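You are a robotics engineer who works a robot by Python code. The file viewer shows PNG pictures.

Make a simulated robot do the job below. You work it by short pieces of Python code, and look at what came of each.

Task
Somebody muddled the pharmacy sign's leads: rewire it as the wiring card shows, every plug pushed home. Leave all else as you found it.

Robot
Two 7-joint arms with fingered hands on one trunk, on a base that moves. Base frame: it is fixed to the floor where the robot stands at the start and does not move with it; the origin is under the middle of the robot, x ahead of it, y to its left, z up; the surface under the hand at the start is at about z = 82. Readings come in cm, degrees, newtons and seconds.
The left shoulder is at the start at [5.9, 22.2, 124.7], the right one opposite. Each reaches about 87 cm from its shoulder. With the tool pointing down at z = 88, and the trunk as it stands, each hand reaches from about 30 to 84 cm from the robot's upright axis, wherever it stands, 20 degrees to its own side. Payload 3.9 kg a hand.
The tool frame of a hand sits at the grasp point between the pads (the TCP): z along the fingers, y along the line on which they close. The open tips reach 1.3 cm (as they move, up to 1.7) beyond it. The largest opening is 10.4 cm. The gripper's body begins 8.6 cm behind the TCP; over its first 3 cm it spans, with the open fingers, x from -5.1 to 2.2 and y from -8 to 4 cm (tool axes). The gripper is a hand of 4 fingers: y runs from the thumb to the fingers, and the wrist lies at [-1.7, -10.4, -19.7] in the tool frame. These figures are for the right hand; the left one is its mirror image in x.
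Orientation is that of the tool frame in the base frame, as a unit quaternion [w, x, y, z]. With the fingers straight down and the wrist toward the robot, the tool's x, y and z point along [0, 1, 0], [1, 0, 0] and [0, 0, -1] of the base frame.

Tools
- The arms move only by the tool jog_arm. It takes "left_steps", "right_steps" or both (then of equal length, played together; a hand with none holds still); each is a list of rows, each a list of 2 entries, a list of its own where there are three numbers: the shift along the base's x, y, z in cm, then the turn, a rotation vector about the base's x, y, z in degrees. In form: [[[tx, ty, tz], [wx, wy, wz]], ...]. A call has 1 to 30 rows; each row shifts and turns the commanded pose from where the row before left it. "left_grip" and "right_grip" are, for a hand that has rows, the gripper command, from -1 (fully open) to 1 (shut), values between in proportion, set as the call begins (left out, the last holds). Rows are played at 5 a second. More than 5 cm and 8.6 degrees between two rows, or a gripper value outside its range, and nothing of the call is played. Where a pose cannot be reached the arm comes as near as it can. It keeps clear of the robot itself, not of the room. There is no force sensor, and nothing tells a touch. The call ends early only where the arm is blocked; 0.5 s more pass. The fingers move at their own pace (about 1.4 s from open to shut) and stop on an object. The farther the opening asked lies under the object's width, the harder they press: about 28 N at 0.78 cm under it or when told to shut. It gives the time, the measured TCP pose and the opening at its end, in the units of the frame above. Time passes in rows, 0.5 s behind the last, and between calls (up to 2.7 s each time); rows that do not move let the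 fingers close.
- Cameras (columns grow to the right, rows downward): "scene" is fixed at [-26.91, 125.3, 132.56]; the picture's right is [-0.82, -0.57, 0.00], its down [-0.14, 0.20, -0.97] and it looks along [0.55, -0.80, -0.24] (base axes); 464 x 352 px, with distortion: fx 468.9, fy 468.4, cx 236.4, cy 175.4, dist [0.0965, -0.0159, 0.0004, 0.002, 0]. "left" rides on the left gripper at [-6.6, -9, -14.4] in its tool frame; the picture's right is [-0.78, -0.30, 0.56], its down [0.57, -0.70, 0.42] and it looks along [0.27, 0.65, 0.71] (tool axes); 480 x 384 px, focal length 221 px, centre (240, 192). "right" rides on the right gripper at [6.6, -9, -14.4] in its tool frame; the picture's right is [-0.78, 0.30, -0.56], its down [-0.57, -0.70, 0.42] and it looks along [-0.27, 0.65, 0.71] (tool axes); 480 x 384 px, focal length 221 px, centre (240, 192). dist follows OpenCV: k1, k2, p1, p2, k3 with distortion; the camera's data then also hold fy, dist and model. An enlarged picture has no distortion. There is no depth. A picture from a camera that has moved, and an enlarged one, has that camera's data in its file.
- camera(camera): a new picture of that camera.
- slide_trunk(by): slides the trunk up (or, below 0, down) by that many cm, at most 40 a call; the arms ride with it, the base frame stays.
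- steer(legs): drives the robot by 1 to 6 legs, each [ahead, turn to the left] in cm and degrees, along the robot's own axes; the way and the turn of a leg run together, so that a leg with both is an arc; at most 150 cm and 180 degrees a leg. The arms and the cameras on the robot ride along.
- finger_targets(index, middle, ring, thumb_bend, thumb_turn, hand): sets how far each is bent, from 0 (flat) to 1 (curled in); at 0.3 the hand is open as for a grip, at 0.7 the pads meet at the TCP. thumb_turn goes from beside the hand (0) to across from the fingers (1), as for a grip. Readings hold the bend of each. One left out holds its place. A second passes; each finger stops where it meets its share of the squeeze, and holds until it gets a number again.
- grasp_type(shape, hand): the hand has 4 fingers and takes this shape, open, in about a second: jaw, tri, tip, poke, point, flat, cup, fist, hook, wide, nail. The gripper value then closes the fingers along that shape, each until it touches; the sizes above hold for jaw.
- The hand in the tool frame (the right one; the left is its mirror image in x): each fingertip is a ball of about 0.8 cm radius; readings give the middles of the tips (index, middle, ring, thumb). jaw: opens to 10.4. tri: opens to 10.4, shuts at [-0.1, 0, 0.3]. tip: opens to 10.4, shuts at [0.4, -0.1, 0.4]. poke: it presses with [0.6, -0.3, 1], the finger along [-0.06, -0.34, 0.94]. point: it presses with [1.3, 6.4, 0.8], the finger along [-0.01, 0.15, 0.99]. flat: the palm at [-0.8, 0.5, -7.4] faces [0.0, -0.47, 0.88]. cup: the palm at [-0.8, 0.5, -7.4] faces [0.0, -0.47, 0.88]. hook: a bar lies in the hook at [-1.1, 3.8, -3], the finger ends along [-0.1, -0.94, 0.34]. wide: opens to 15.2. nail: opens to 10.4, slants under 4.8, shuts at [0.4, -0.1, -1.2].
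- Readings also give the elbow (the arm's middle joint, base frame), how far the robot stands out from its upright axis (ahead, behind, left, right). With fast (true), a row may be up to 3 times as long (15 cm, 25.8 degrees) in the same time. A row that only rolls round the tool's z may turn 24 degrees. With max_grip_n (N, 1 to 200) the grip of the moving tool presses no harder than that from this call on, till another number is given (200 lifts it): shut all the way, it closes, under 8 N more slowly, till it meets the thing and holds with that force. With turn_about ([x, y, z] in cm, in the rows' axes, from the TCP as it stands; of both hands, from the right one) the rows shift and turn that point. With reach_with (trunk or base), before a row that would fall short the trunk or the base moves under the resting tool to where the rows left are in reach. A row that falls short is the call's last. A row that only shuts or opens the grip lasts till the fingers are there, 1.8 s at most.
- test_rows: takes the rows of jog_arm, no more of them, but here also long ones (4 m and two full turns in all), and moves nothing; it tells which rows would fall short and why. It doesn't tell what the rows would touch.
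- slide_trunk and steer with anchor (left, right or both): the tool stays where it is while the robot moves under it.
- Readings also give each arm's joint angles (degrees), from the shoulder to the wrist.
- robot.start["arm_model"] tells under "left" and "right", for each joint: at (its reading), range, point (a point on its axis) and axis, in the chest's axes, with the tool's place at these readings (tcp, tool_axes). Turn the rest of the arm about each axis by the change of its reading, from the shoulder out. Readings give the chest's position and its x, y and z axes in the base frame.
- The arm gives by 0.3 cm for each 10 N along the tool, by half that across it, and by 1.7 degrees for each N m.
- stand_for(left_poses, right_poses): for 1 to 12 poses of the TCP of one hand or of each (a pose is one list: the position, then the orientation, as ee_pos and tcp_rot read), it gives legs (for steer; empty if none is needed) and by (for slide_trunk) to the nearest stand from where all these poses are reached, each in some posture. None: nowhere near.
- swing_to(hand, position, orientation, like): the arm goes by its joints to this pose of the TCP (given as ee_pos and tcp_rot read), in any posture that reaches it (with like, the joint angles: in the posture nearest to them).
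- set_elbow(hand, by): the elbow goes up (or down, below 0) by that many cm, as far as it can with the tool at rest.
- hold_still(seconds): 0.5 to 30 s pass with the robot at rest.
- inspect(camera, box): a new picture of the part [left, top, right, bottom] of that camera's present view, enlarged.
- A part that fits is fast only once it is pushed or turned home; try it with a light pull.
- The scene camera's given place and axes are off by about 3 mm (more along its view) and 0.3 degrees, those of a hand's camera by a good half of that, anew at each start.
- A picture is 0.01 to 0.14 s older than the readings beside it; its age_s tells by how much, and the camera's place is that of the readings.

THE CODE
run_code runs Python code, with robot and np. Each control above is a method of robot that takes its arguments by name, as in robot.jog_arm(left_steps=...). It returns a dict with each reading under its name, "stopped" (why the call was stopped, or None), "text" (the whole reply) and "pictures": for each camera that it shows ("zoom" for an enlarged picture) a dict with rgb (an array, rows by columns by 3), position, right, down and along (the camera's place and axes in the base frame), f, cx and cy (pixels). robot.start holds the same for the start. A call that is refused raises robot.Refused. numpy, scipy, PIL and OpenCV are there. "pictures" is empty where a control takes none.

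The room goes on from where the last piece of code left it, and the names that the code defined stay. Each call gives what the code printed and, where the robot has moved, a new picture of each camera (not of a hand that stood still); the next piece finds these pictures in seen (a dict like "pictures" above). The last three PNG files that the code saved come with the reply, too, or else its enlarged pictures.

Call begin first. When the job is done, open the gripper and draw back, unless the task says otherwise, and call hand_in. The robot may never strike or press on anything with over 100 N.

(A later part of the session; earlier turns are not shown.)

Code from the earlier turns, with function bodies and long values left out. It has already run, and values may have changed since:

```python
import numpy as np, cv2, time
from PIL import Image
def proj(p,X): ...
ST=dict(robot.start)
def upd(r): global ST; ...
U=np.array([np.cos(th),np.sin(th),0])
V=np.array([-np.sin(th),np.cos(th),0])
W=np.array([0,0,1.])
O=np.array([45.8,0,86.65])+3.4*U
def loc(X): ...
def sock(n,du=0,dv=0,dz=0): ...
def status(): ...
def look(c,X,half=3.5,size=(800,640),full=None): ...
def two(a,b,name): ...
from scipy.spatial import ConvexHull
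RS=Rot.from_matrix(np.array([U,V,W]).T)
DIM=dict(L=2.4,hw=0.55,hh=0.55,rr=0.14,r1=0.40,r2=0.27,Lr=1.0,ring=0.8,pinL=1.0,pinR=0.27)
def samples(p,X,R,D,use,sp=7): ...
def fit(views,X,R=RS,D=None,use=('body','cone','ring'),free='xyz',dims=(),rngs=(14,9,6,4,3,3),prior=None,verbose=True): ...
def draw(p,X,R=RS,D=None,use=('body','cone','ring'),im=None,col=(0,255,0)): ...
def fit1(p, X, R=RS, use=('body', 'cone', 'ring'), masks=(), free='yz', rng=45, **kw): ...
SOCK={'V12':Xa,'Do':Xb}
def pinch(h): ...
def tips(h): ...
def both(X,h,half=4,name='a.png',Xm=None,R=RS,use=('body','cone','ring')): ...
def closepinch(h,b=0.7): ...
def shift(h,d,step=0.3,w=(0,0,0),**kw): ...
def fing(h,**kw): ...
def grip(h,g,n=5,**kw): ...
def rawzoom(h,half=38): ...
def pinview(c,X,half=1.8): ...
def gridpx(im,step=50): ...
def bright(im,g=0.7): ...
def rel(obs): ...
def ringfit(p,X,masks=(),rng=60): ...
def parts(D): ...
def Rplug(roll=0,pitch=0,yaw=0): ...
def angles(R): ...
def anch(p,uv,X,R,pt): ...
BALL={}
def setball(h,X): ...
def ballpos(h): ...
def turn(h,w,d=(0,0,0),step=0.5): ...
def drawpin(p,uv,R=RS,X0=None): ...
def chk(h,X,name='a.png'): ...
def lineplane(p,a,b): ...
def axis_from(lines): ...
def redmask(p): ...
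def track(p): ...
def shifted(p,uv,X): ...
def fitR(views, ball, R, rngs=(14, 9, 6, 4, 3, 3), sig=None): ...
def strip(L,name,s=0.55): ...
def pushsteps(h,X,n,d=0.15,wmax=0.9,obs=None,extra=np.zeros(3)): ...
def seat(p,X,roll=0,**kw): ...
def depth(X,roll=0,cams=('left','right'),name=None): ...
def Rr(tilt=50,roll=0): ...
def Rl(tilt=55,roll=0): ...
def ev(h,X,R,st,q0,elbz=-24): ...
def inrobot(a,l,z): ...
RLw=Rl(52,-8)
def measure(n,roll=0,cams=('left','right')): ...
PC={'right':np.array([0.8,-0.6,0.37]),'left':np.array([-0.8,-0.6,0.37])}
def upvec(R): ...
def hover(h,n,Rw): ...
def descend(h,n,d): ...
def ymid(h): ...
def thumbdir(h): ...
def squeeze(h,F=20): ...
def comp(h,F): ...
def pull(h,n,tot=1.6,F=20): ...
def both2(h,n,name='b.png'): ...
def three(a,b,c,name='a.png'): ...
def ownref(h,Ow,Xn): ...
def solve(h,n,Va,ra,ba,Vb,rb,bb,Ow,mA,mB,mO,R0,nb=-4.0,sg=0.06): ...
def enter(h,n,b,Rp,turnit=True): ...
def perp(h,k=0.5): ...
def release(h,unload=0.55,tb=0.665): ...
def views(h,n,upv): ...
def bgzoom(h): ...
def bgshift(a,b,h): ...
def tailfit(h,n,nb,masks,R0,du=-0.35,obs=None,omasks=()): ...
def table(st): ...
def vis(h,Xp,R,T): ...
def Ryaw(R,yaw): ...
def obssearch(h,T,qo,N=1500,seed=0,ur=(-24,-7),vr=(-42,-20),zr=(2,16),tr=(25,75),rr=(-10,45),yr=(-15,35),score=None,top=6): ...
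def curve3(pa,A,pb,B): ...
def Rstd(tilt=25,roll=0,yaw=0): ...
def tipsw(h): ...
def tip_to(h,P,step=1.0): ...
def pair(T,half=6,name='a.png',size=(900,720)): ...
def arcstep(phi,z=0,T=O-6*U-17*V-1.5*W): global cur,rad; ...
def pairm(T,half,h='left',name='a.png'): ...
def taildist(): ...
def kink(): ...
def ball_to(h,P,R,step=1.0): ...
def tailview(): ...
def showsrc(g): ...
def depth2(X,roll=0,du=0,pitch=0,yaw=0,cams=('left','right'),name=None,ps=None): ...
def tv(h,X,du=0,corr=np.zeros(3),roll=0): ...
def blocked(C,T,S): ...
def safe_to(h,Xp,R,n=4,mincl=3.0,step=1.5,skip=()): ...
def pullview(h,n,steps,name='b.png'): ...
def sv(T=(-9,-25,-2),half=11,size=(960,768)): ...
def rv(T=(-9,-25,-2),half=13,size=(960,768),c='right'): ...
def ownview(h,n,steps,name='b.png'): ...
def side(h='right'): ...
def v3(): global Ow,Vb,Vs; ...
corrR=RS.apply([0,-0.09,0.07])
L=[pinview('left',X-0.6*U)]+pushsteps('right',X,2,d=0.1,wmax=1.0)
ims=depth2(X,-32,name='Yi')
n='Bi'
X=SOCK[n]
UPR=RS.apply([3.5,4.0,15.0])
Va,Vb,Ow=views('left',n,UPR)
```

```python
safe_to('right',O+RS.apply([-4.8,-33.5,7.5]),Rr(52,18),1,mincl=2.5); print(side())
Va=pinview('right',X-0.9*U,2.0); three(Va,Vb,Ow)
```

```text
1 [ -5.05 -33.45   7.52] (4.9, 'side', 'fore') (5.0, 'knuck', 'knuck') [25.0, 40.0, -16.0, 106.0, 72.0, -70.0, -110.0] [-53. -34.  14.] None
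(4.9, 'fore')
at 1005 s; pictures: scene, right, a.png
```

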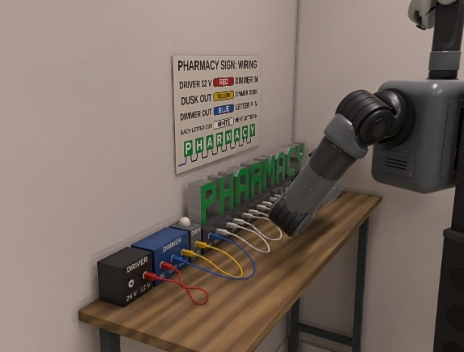

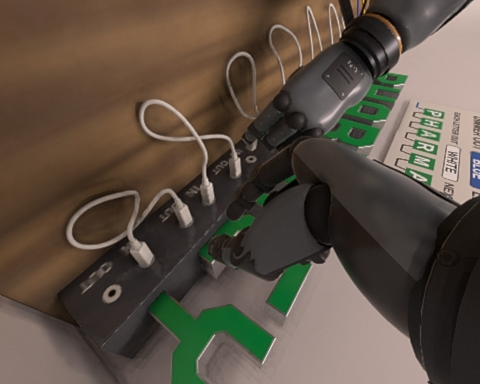

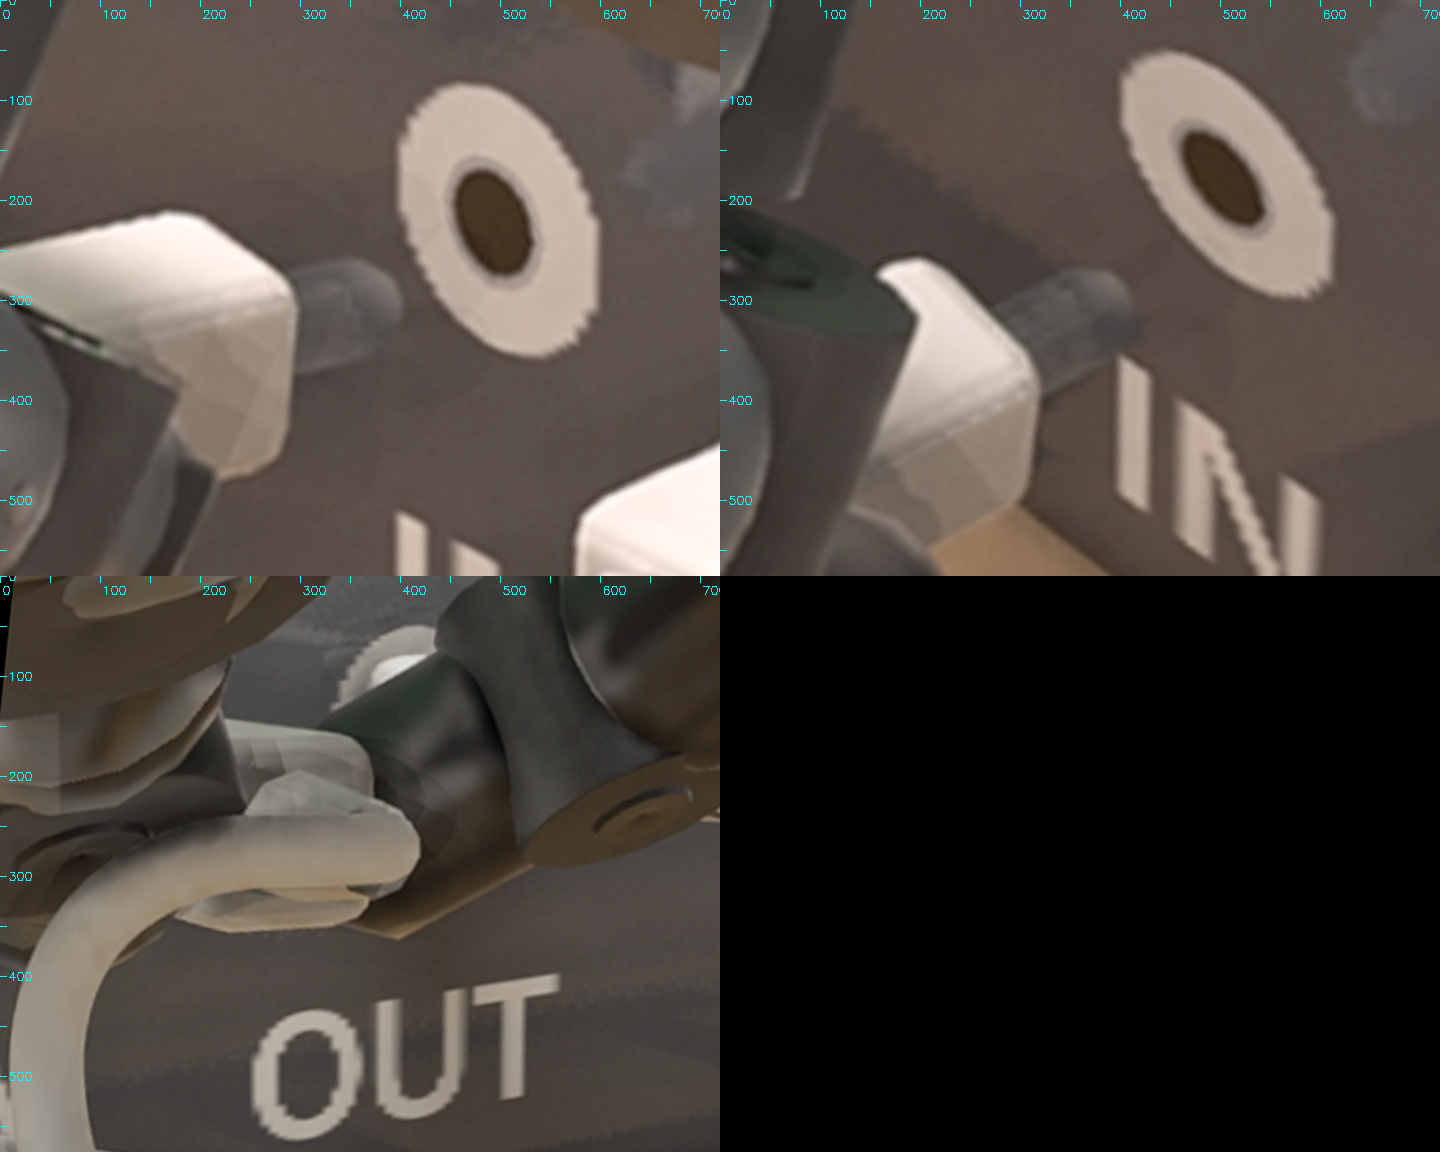

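```python
mA=[[(0,300),(185,385),(220,470),(170,576),(0,576)]]
mB=[[(0,200),(170,265),(200,330),(130,505),(215,560),(0,576)]]
mO=[[(0,0),(300,0),(225,140),(240,235),(420,235),(425,290),(380,318),(200,320),(100,420),(90,576),(0,576)]]
b,Rp=solve('left',n,Va,(499,220),(351,309),Vb,(507,175),(369,319),Ow,mA,mB,mO,Rplug(2,2,-6),nb=5.8)
```

```text
res [0.005, 0.005]
ball-ring [-1.26 -0.16 -0.08]
fit loc [  0.44 -11.85  -0.19] rot [0. 0. 0.] n 98 med 1.06 {}
own camera correction [-0.02 -0.04 -0.06]
ball moved [ 0.03  0.04 -0.03] {'yaw': np.float64(-4.9), 'pitch_down': np.float64(5.3)} roll 4.4 shifts [[0.01, -0.0], [-0.01, -0.0], [-0.0, 0.08]] med 0.49
at 1005 s; pictures: a.png
```

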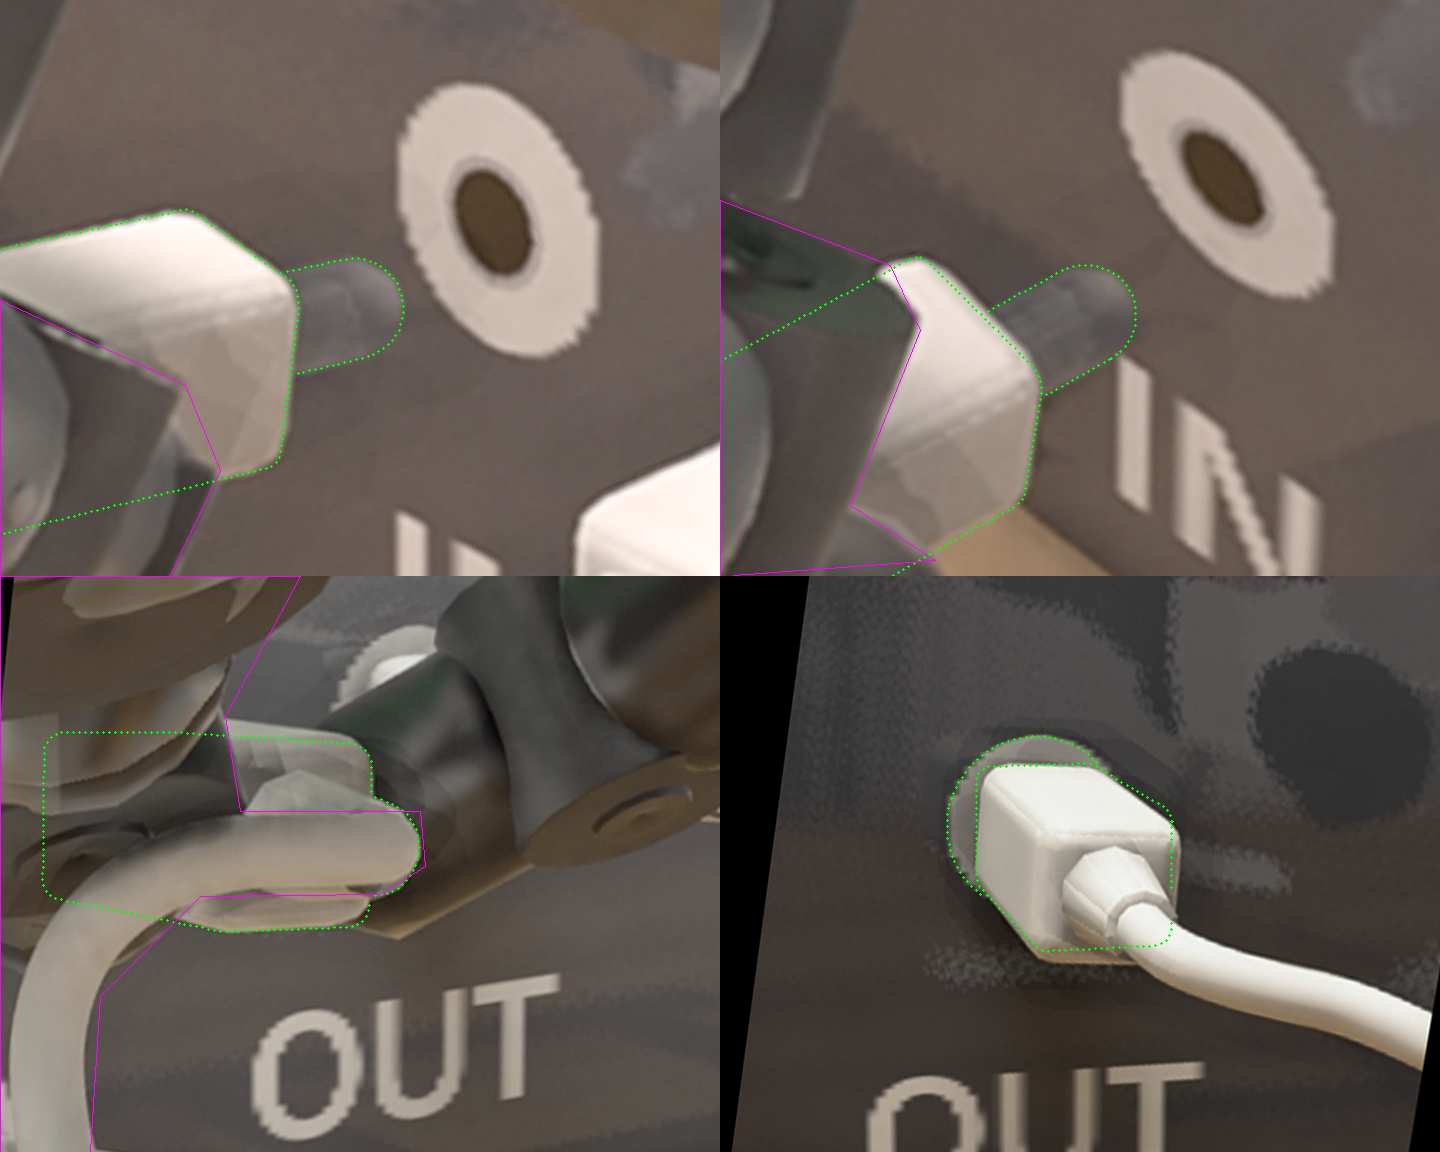

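```python
enter('left',n,b,Rp); status(); upd(robot.hold_still(seconds=1))
UPR=RS.apply([1.5,3.5,13.0])
Va,Vb,Ow=views('left',n,UPR); print(side())
```

```text
ball in tool [0.8  0.03 2.67]
left ball [  0.08 -17.57  -0.3 ] [-0.76, 1.05, 0.4] [-0.29, -1.08, 0.29] 0.74
clear L (1.6, 'rail', 'tips') R (4.9, 'side', 'fore') arms (5.1, 'knuck', 'knuck')
right pinch [ -3.55 -30.11  20.65] tips [0.91, 2.04, 0.33] [0.9, -1.44, 0.28] 2.02
clear L (1.5, 'rail', 'tips') R (6.1, 'side', 'upper') arms (13.6, 'knuck', 'knuck')
right pinch [ -4.97 -33.41   7.62] tips [0.91, 2.04, 0.33] [0.9, -1.44, 0.28] 2.02
(5.0, 'fore')
at 1011 s; pictures: scene, left, a.png
```

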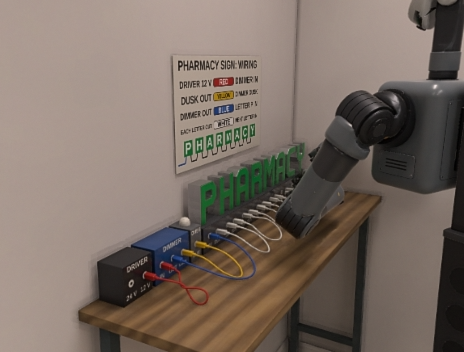

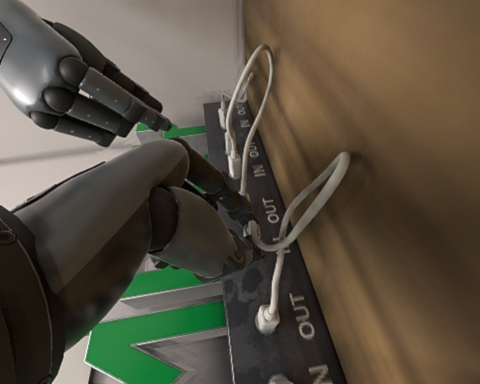

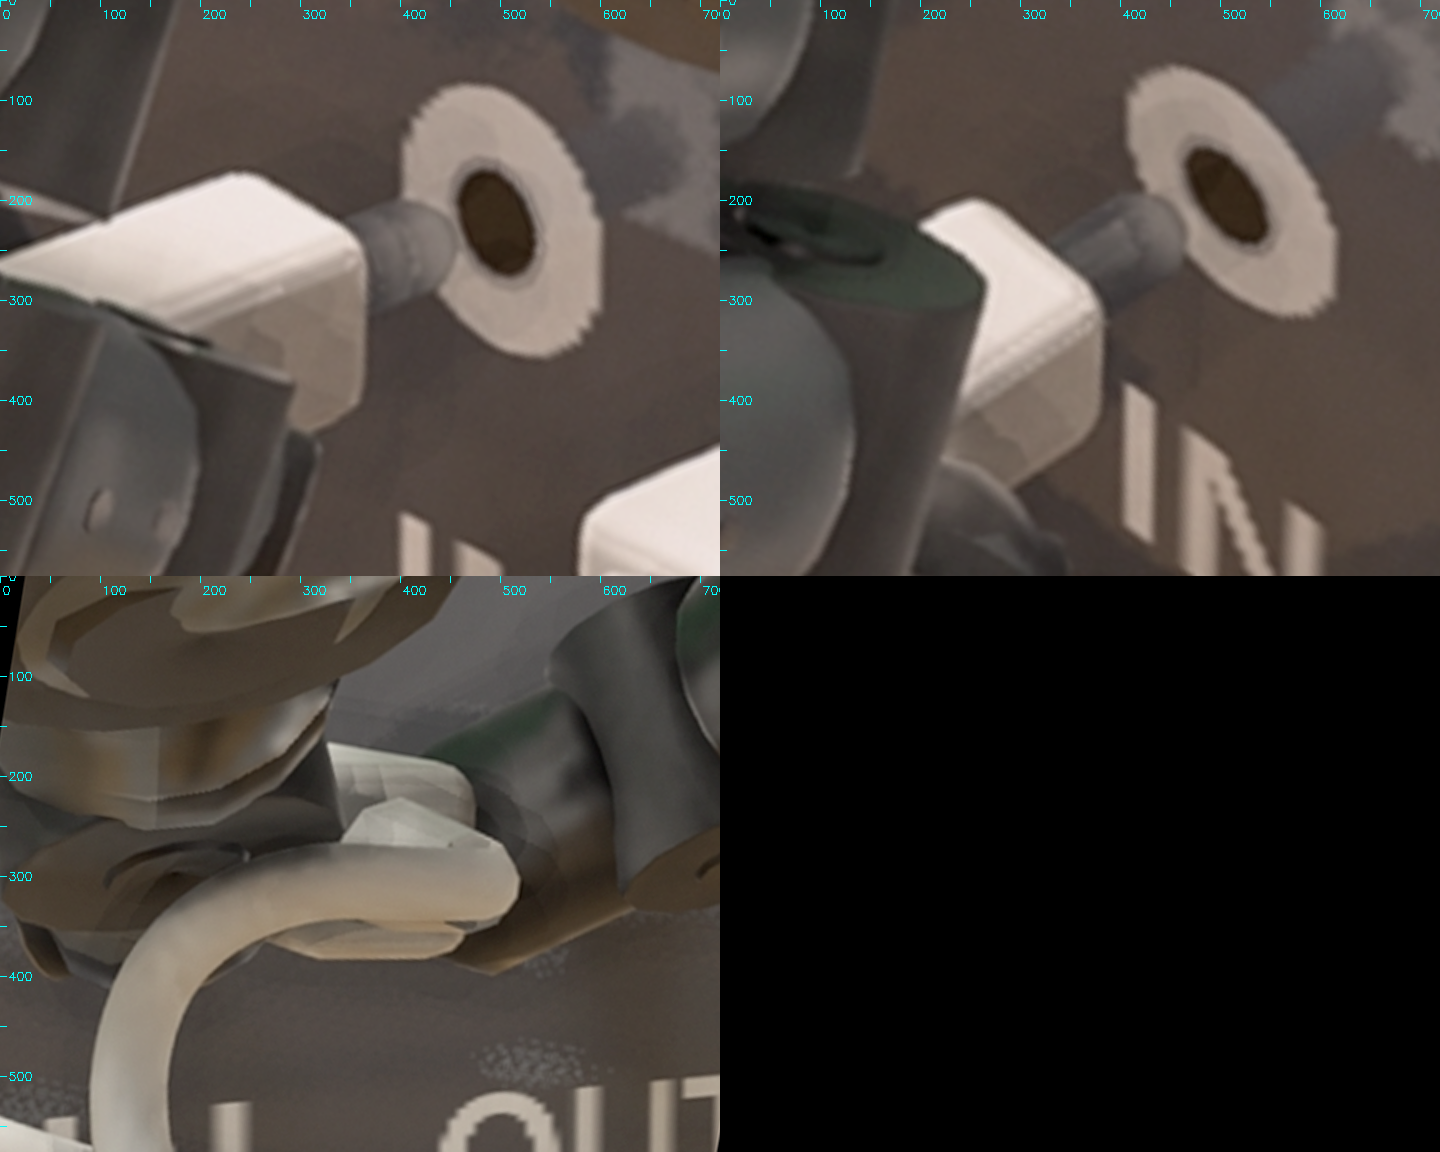

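```python
Xr=X+0.2*U
e=rel([(Va,(502,220),(408,250),Xr),(Vb,(511,192),(416,244),Xr)]); print(e)
shift('left',(-0.2-e[0])*U-e[1]*V-e[2]*W,0.2)
L=[pinview('right',X-0.6*U)]+pushsteps('left',X,6,d=0.15,wmax=1.0)
corrL=RS.apply([0.02,0.04,0.06])
strip(L+[tv('left',X,-0.4,corrL,roll=2)],'a.png',0.6)
```

```text
res [0.009, 0.009]
[-0.66  0.08 -0.01]
left pinch [ -2.11 -17.2   -0.42] tips [-0.83, 1.0, 0.26] [-0.31, -0.88, 0.33] 0.47
0 [ -2.14 -17.32  -0.57] 0.48 0.7 0.69 [-0.83, 1.0, 0.26] [-0.31, -0.88, 0.33]
1 [ -2.   -17.28  -0.47] 0.48 0.7 0.69 [-0.83, 1.0, 0.26] [-0.31, -0.88, 0.33]
2 [ -1.94 -17.38  -0.37] 0.48 0.7 0.69 [-0.83, 1.0, 0.26] [-0.31, -0.88, 0.33]
3 [ -1.71 -17.28  -0.44] 0.48 0.7 0.69 [-0.83, 1.0, 0.26] [-0.31, -0.88, 0.33]
4 [ -1.71 -17.24  -0.47] 0.48 0.7 0.69 [-0.83, 1.0, 0.26] [-0.31, -0.88, 0.33]
5 [ -1.61 -17.39  -0.42] 0.47 0.7 0.69 [-0.83, 1.0, 0.26] [-0.42, -0.89, 0.31]
at 1019 s; pictures: scene, left, a.png
```

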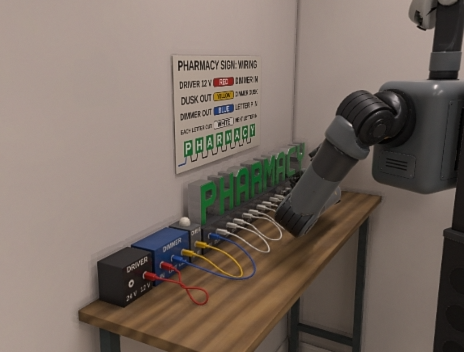

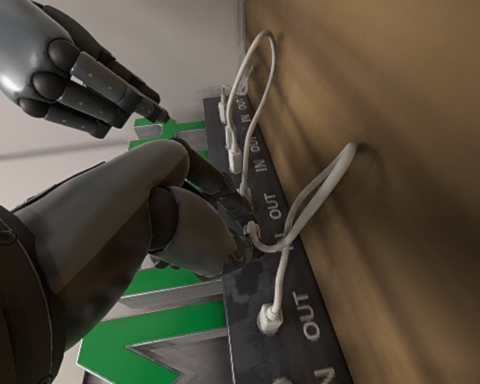

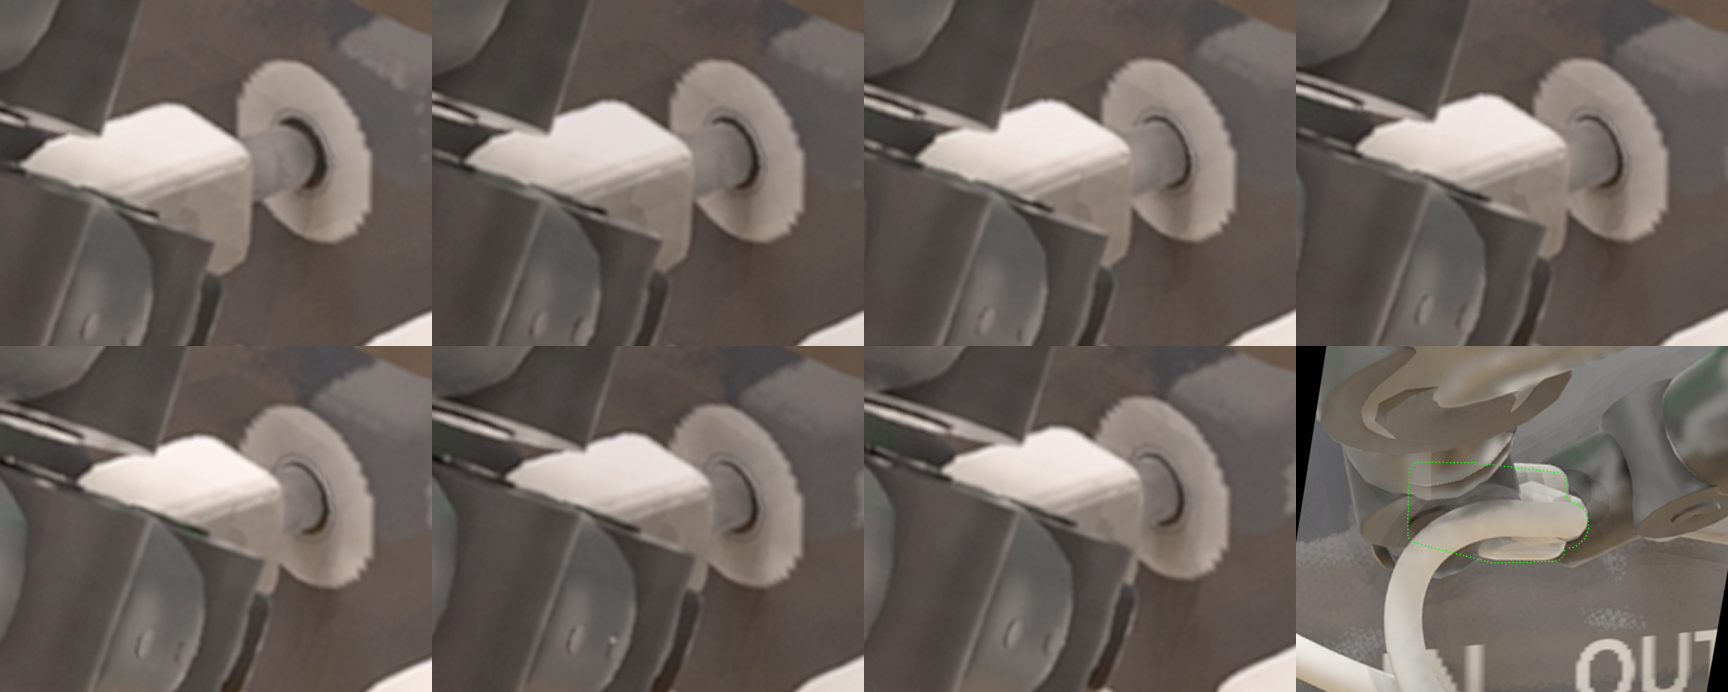

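```python
L=pushsteps('left',X,3,d=0.15,wmax=1.0)
strip(L+[tv('left',X,-0.15,corrL,roll=2)],'a.png',0.65)
```

```text
0 [ -1.45 -17.35  -0.32] 0.47 0.7 0.69 [-0.83, 1.0, 0.26] [-0.42, -0.89, 0.31]
1 [ -1.41 -17.32  -0.29] 0.46 0.7 0.69 [-0.83, 1.0, 0.26] [-0.42, -0.89, 0.31]
2 [ -1.43 -17.34  -0.31] 0.46 0.7 0.69 [-0.83, 1.0, 0.26] [-0.42, -0.89, 0.31]
at 1022 s; pictures: scene, a.png
```

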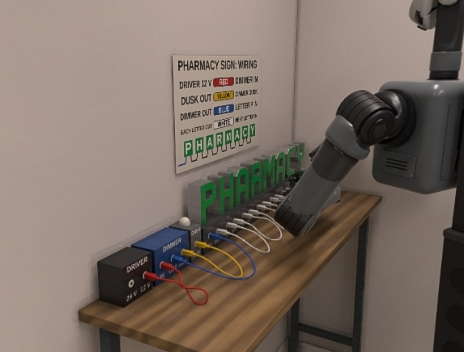

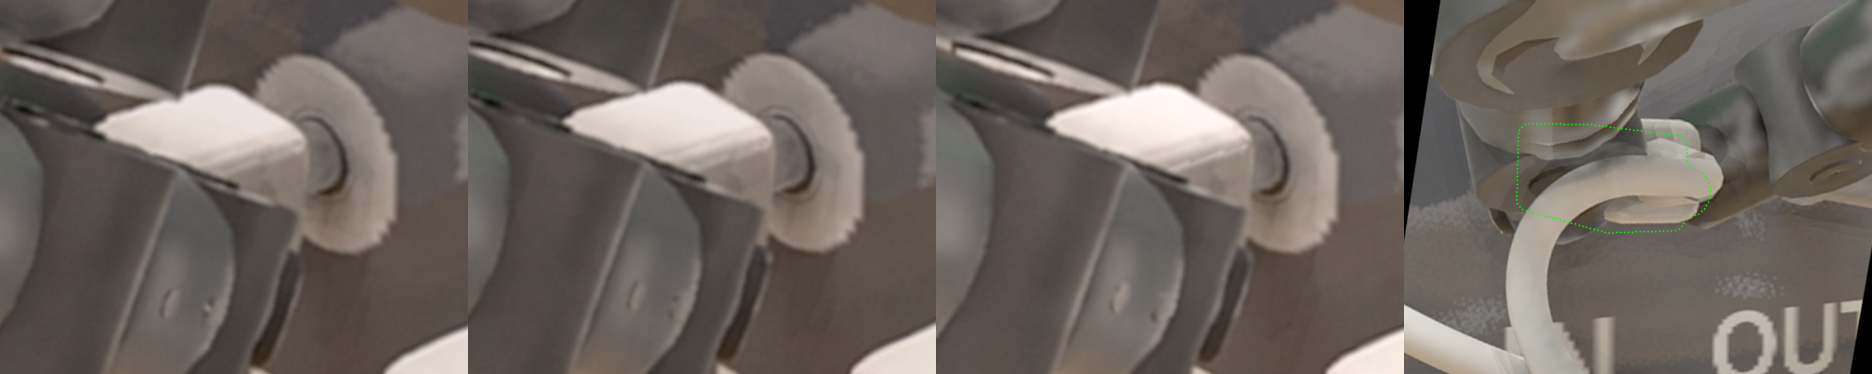

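```python
shift('left',-0.17*W,0.1)
L=[pinview('right',X-0.6*U)]+pushsteps('left',X,2,d=0.15,wmax=1.0)
strip(L+[tv('left',X,0,corrL,roll=2)],'a.png',0.65)
```

```text
left pinch [ -1.43 -17.33  -0.32] tips [-0.83, 1.0, 0.26] [-0.42, -0.89, 0.31] 0.46
0 [ -1.5  -17.35  -0.47] 0.46 0.7 0.69 [-0.83, 1.0, 0.26] [-0.42, -0.89, 0.31]
1 [ -1.28 -17.38  -0.53] 0.46 0.7 0.69 [-0.83, 1.0, 0.26] [-0.42, -0.89, 0.31]
at 1023 s; pictures: scene, left, a.png
```

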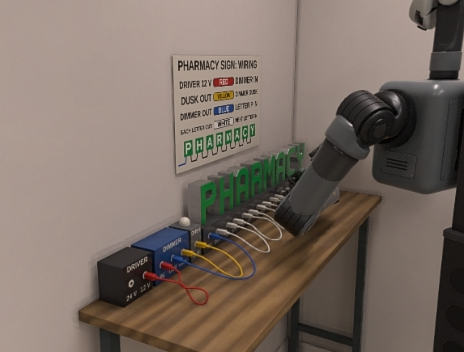

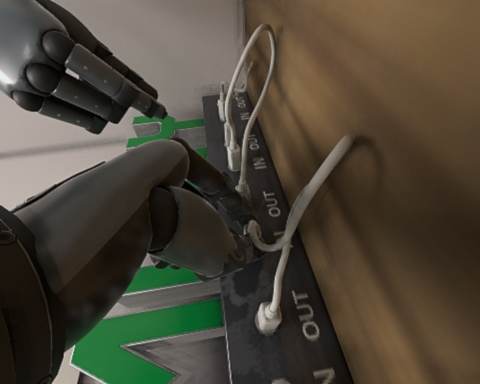

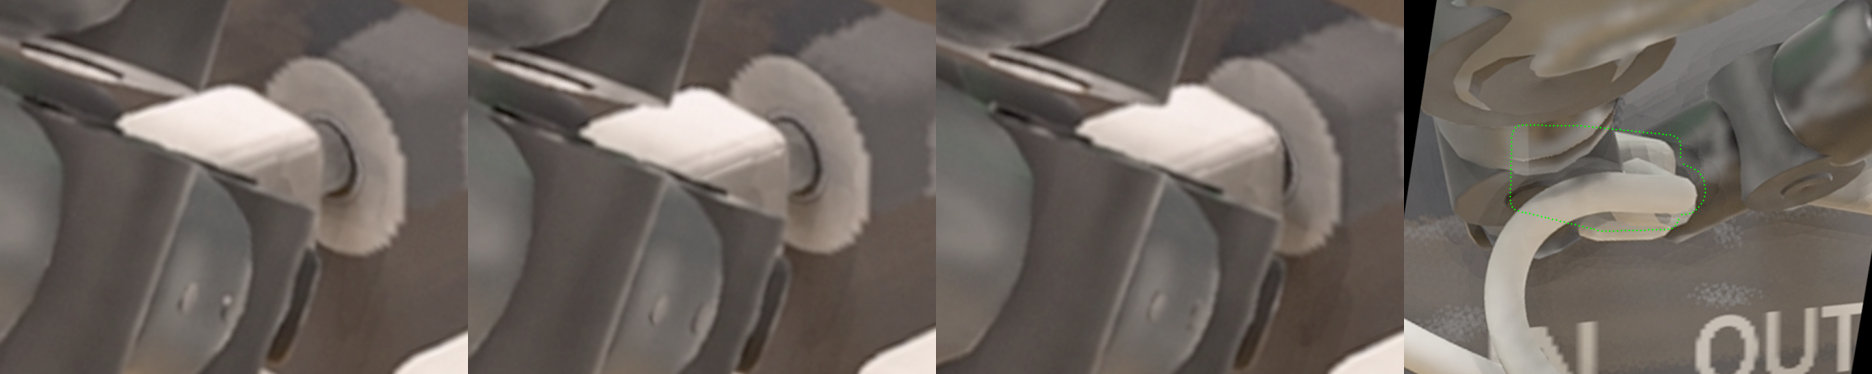

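```python
shift('left',0.08*W,0.1)
L=pushsteps('left',X,3,d=0.12,wmax=1.0)
strip(L+[tv('left',X,0,corrL,roll=2)],'a.png',0.65)
```

```text
left pinch [ -1.26 -17.37  -0.52] tips [-0.83, 1.0, 0.26] [-0.42, -0.89, 0.31] 0.46
0 [ -1.14 -17.32  -0.48] 0.46 0.7 0.69 [-0.83, 1.0, 0.26] [-0.42, -0.89, 0.31]
1 [ -1.11 -17.33  -0.46] 0.46 0.7 0.69 [-0.83, 1.0, 0.26] [-0.42, -0.89, 0.31]
2 [ -0.98 -17.44  -0.43] 0.4 0.7 0.69 [-0.83, 1.0, 0.26] [-0.52, -0.94, 0.34]
at 1025 s; pictures: scene, a.png
```

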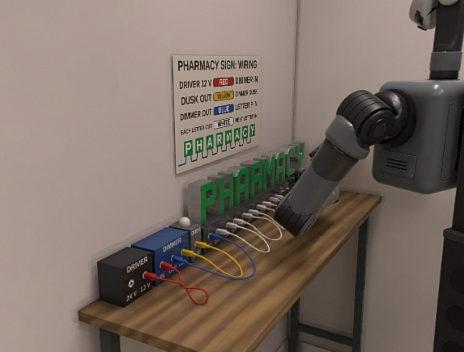

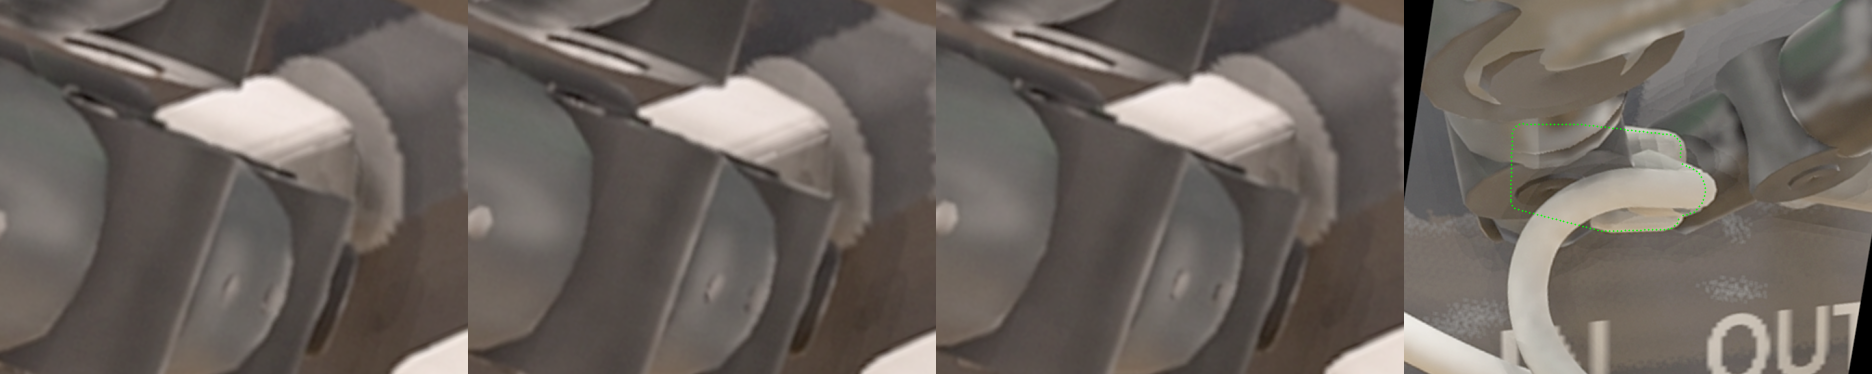

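```python
shift('right',-1.5*V+1*W,1); print(side())
release('left',unload=0.85,tb=0.65); status()
safe_to('left',O+RS.apply([-6,-3,7]),RLw,3,mincl=2.5)
ims=depth2(X,0,name='Bi'); two(*ims,'a.png')
```

```text
right pinch [ -4.99 -34.9    8.45] tips [0.91, 2.04, 0.33] [0.9, -1.44, 0.28] 2.02
(3.4, 'fore')
left pinch [ -1.08 -17.34  -0.53] tips [-0.83, 1.0, 0.26] [-0.33, -0.96, 0.35] 0.47
{'index': 0.61, 'thumb_bend': 0.65} [0.61, 0.95, 0.97, 0.64, 0.95] [-0.87, 1.87, 0.48] [-1.09, -1.72, 0.32] 2.19 pinch [ -1.11 -17.19  -0.43]
left pinch [ -1.31 -17.4   -0.15] tips [-0.87, 1.87, 0.48] [-0.88, -1.6, 0.27] 2.13
left pinch [ -2.81 -16.82   2.89] tips [-0.87, 1.87, 0.48] [-0.88, -1.6, 0.27] 2.09
clear L (1.6, 'rail', 'tips') R (3.4, 'side', 'fore') arms (5.4, 'knuck', 'knuck')
1 [ -3.9  -12.25   4.5 ] (2.8, 'rail', 'tips') (9.4, 'knuck', 'knuck') [20.0, 29.0, -56.0, 113.0, -26.0, -57.0, 4.0] [-23.  32.   9.] None
2 [-4.95 -7.54  5.53] (4.0, 'rail', 'tips') (14.0, 'knuck', 'knuck') [15.0, 37.0, -54.0, 124.0, -22.0, -57.0, 2.0] [-23.  37.  10.] None
3 [-5.89 -3.08  7.03] (5.5, 'rail', 'tips') (18.7, 'knuck', 'knuck') [9.0, 47.0, -50.0, 134.0, -18.0, -55.0, 2.0] [-24.  42.  13.] None
res [0.012, 0.012]
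res [0.014, 0.014]
res [0.01, 0.01]
Bi middle [-1.5  -0.08  0.04] front [-0.17 -0.04  0.02] tail [-3.85 -0.16  0.07]
at 1036 s; pictures: scene, right, left, a.png
```

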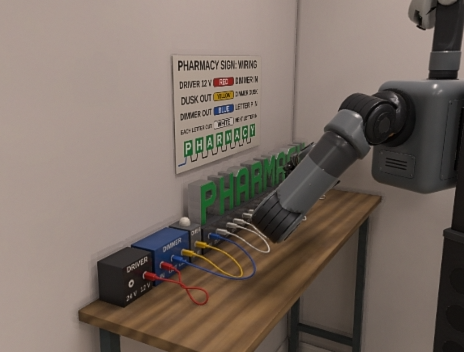

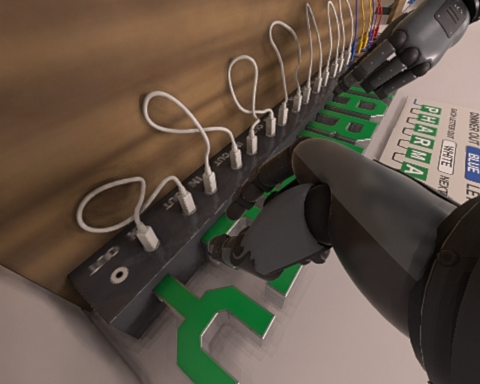

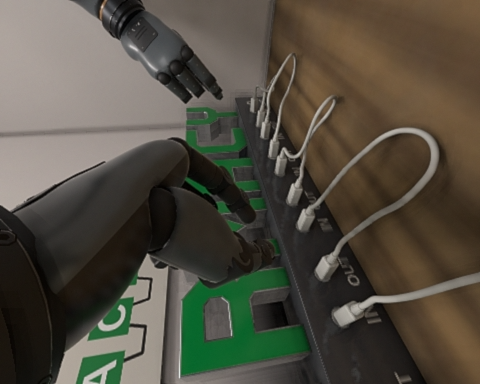

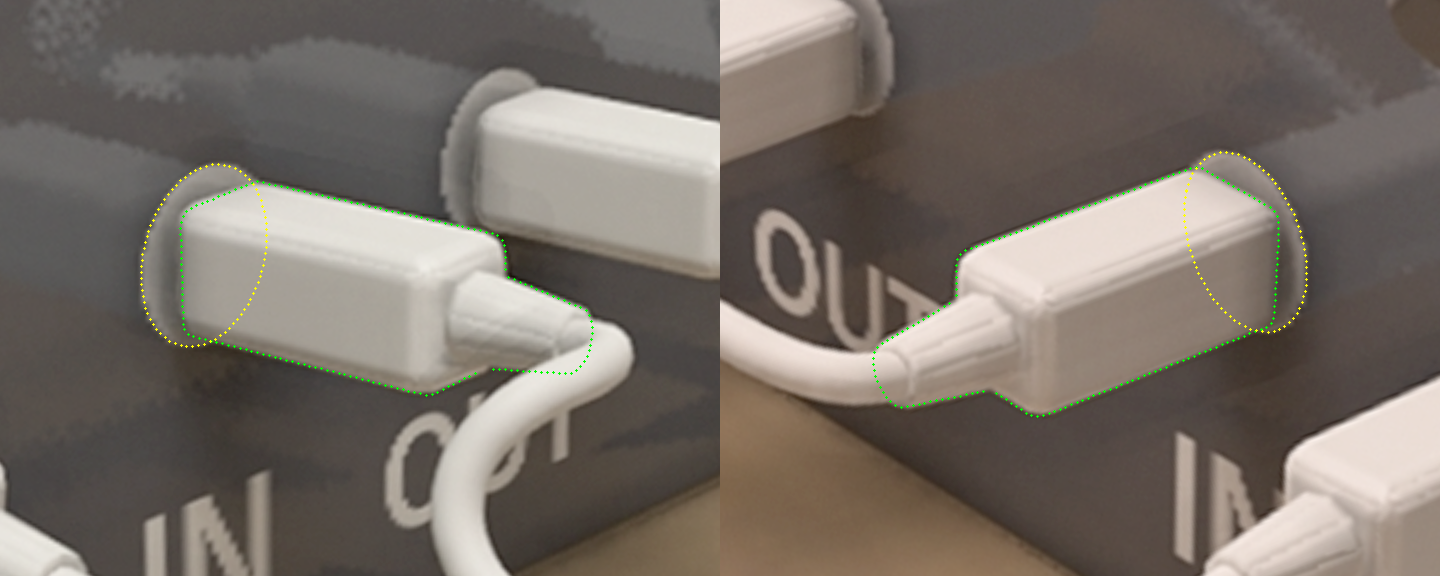

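```python
shift('right',1.0*V,1)
def check(names,name='a.png',rolls={},s=0.66,**kw):
    rows=[]
    for nm in names:
        Xs=sock(nm,0.5,0.08,-0.22); ims=depth2(Xs,rolls.get(nm,0),name=nm,**kw)
        im=np.hstack(ims); cv2.putText(im,nm,(10,40),0,1.2,(0,255,255),2); rows.append(cv2.resize(im,None,fx=s,fy=s,interpolation=cv2.INTER_AREA))
    if len(rows)%2: rows.append(np.zeros_like(rows[0]))
    Image.fromarray(np.vstack([np.hstack(rows[i:i+2]) for i in range(0,len(rows),2)])).save(name)
check(['Mo','Bo','Ci','Co'],rolls={'Ci':-15})
```

```text
right pinch [ -4.94 -34.25   8.54] tips [0.91, 2.04, 0.33] [0.9, -1.44, 0.28] 2.02
res [0.01, 0.01]
res [0.028, 0.028]
res [0.068, 0.068]
Mo middle [-1.74  0.12  0.  ] front [-0.3   0.06  0.04] tail [-4.22  0.21 -0.07]
res [0.013, 0.013]
res [0.012, 0.012]
res [0.013, 0.013]
Bo middle [-1.51 -0.11 -0.  ] front [-0.19 -0.03  0.  ] tail [-3.85 -0.27 -0.02]
res [0.012, 0.012]
res [0.012, 0.012]
res [0.009, 0.009]
Ci middle [-1.5   0.05  0.  ] front [-0.19  0.02  0.01] tail [-3.83  0.1  -0.01]
res [0.012, 0.012]
res [0.011, 0.011]
res [0.011, 0.011]
Co middle [-1.52 -0.02 -0.06] front [-0.2   0.   -0.02] tail [-3.84 -0.06 -0.14]
at 1037 s; pictures: scene, right, a.png
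```

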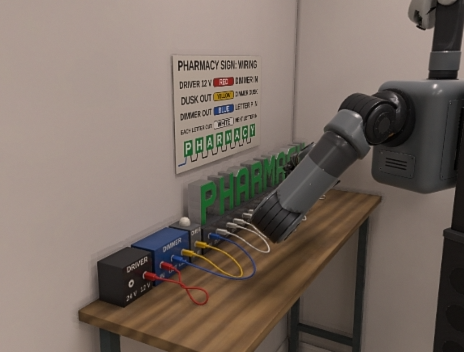

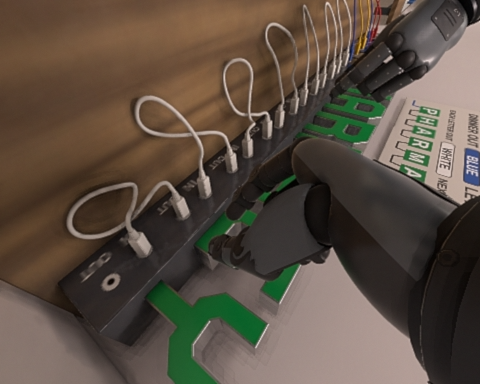

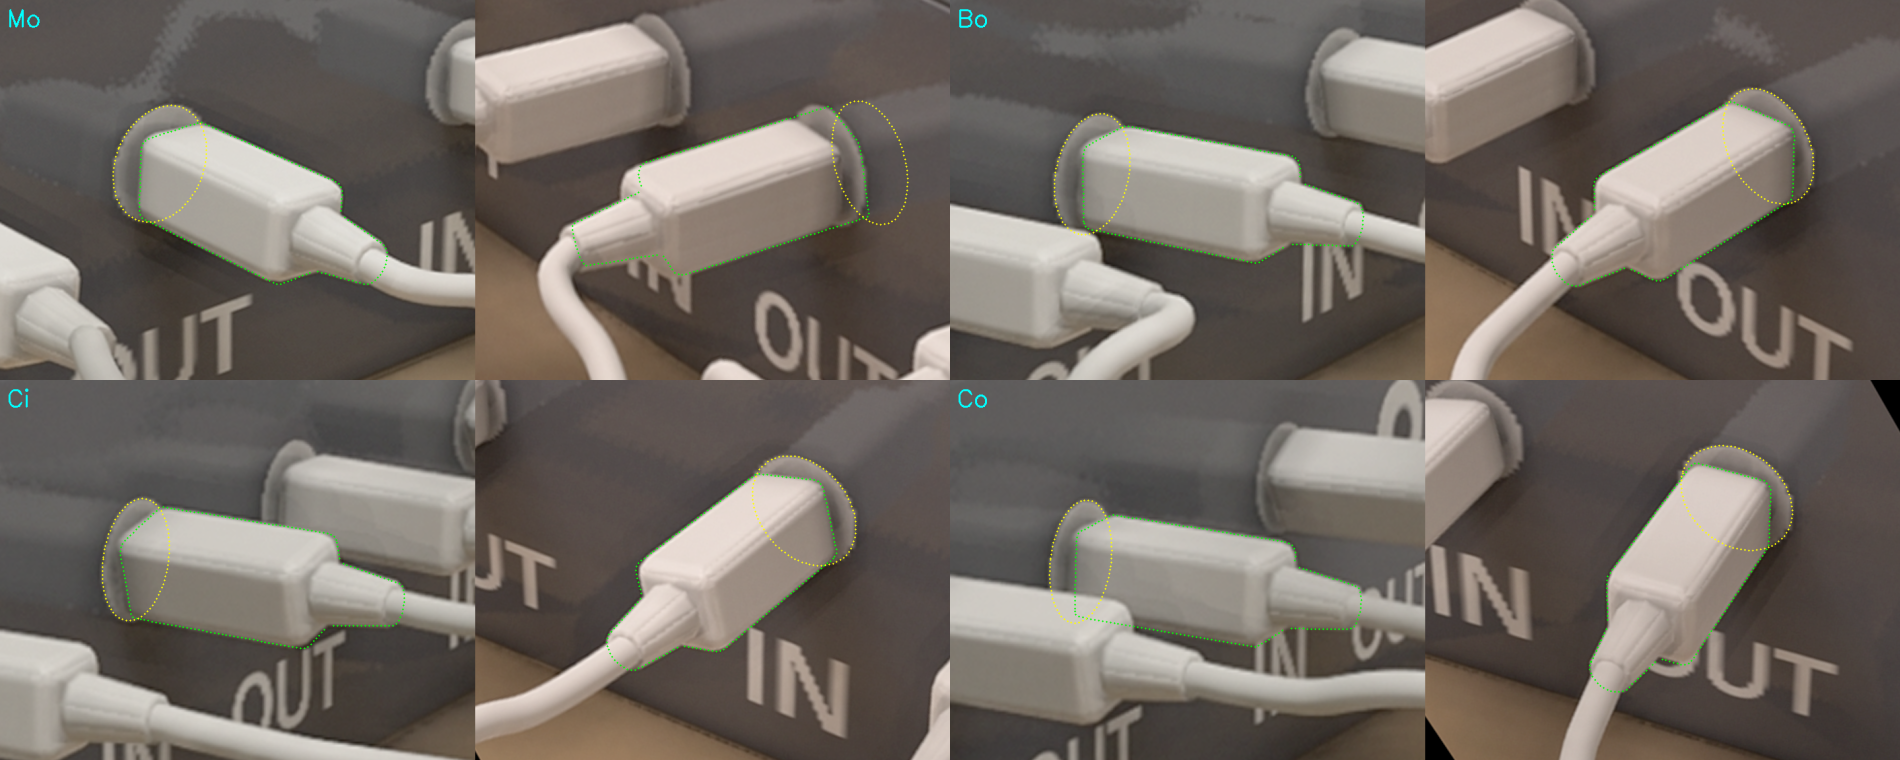

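```python
def depth3(X,roll=0,name=None,cams=('left','right'),inits=((0,0,0),(-0.1,-2,0),(-0.1,0,3),(-0.1,0,-3),(-0.25,-2,0))):
    ps=[look(c,X-1.5*U,3,size=(720,576)) for c in cams]; rings=[];bod=[];ims=[];tl=[]
    for p in ps:
        best=None; g=cv2.GaussianBlur(cv2.cvtColor(p['rgb'],cv2.COLOR_RGB2GRAY).astype(np.float32),(0,0),1.2)
        gm=np.hypot(cv2.Sobel(g,cv2.CV_32F,1,0),cv2.Sobel(g,cv2.CV_32F,0,1))
        Y0=fit1(p,X,Rplug(roll),verbose=False,rng=50)[0]
        for du,pt,yw in inits:
            R=Rplug(roll,pt,yw)
            try: Yb,Rb,_=fit([p],Y0+du*U,R,use=('body','cone'),free='yzrpw',rngs=(12,9,7,5,3,3),verbose=False)
            except Exception: continue
            uv=np.array([s[4] for s in samples(p,Yb,Rb,DIM,('body','cone'),sp=6)]).round().astype(int); uv=np.clip(uv,0,[719,575])
            sc=np.mean(np.minimum(gm[uv[:,1],uv[:,0]],60))
            if best is None or sc>best[0]: best=(sc,Yb,Rb)
        _,Yb,Rb=best
        sil=proj(p,Yb+Rb.apply(parts(DIM)['body'])); sil=sil[ConvexHull(sil).vertices]; c=sil.mean(0); sil=c+(sil-c)*1.03
        Yr=fit([(p,[sil])],Y0,use=('ring',),free='yz',rngs=(12,9,6,4,3),verbose=False)[0]
        rings.append(proj(p,Yr+DIM['gap']*U)); bod.append(proj(p,Yb+Rb.apply([-1.3,0,0]))); tl.append((proj(p,Yb),proj(p,Yb+Rb.apply([-3.6,0,0]))))
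        ims.append(draw(p,Yr,use=('ring',),im=draw(p,Yb,Rb,use=('body','cone'),im=bright(p['rgb'])),col=(255,255,0)))
    import io,contextlib
    with contextlib.redirect_stdout(io.StringIO()):
        e=rel([(p,rg,b,X+0.2*U) for p,rg,b in zip(ps,rings,bod)])
        f_=rel([(p,rg,b[0],X+0.2*U) for p,rg,b in zip(ps,rings,tl)]); t_=rel([(p,rg,b[1],X+0.2*U) for p,rg,b in zip(ps,rings,tl)])
    print(name,'middle',e,'front',f_,'tail',t_); return ims
def check(names,name='a.png',rolls={},s=0.66,Xs={},**kw):
    rows=[]
    for nm in names:
        ims=depth3(Xs[nm] if nm in Xs else sock(nm,0.45,0.08,-0.22),rolls.get(nm,0),name=nm,**kw)
        im=np.hstack(ims); cv2.putText(im,nm,(10,40),0,1.2,(0,255,255),2); rows.append(cv2.resize(im,None,fx=s,fy=s,interpolation=cv2.INTER_AREA))
    if s>0.9: Image.fromarray(np.vstack(rows)).save(name); return
    if len(rows)%2: rows.append(np.zeros_like(rows[0]))
    Image.fromarray(np.vstack([np.hstack(rows[i:i+2]) for i in range(0,len(rows),2)])).save(name)
safe_to('right',O+RS.apply([-5,-29,7]),Rr(50,8),2,mincl=2.5)
check(['Mo','Mi'],s=1)
```

```text
1 [ -4.95 -31.26   7.64] (4.9, 'rail', 'tips') (15.3, 'knuck', 'knuck') [25.0, 38.0, -15.0, 106.0, 73.0, -71.0, -106.0] [-52. -33.  14.] None
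2 [ -5.24 -29.16   7.2 ] (4.9, 'rail', 'tips') (13.9, 'knuck', 'knuck') [24.0, 36.0, -15.0, 107.0, 76.0, -70.0, -104.0] [-53. -32.  13.] None
Mo middle [-1.56 -0.01 -0.07] front [-0.23 -0.01 -0.02] tail [-3.91 -0.02 -0.16]
Mi middle [-1.51  0.05 -0.02] front [-0.18  0.03  0.  ] tail [-3.85  0.1  -0.04]
at 1039 s; pictures: scene, right, a.png
```

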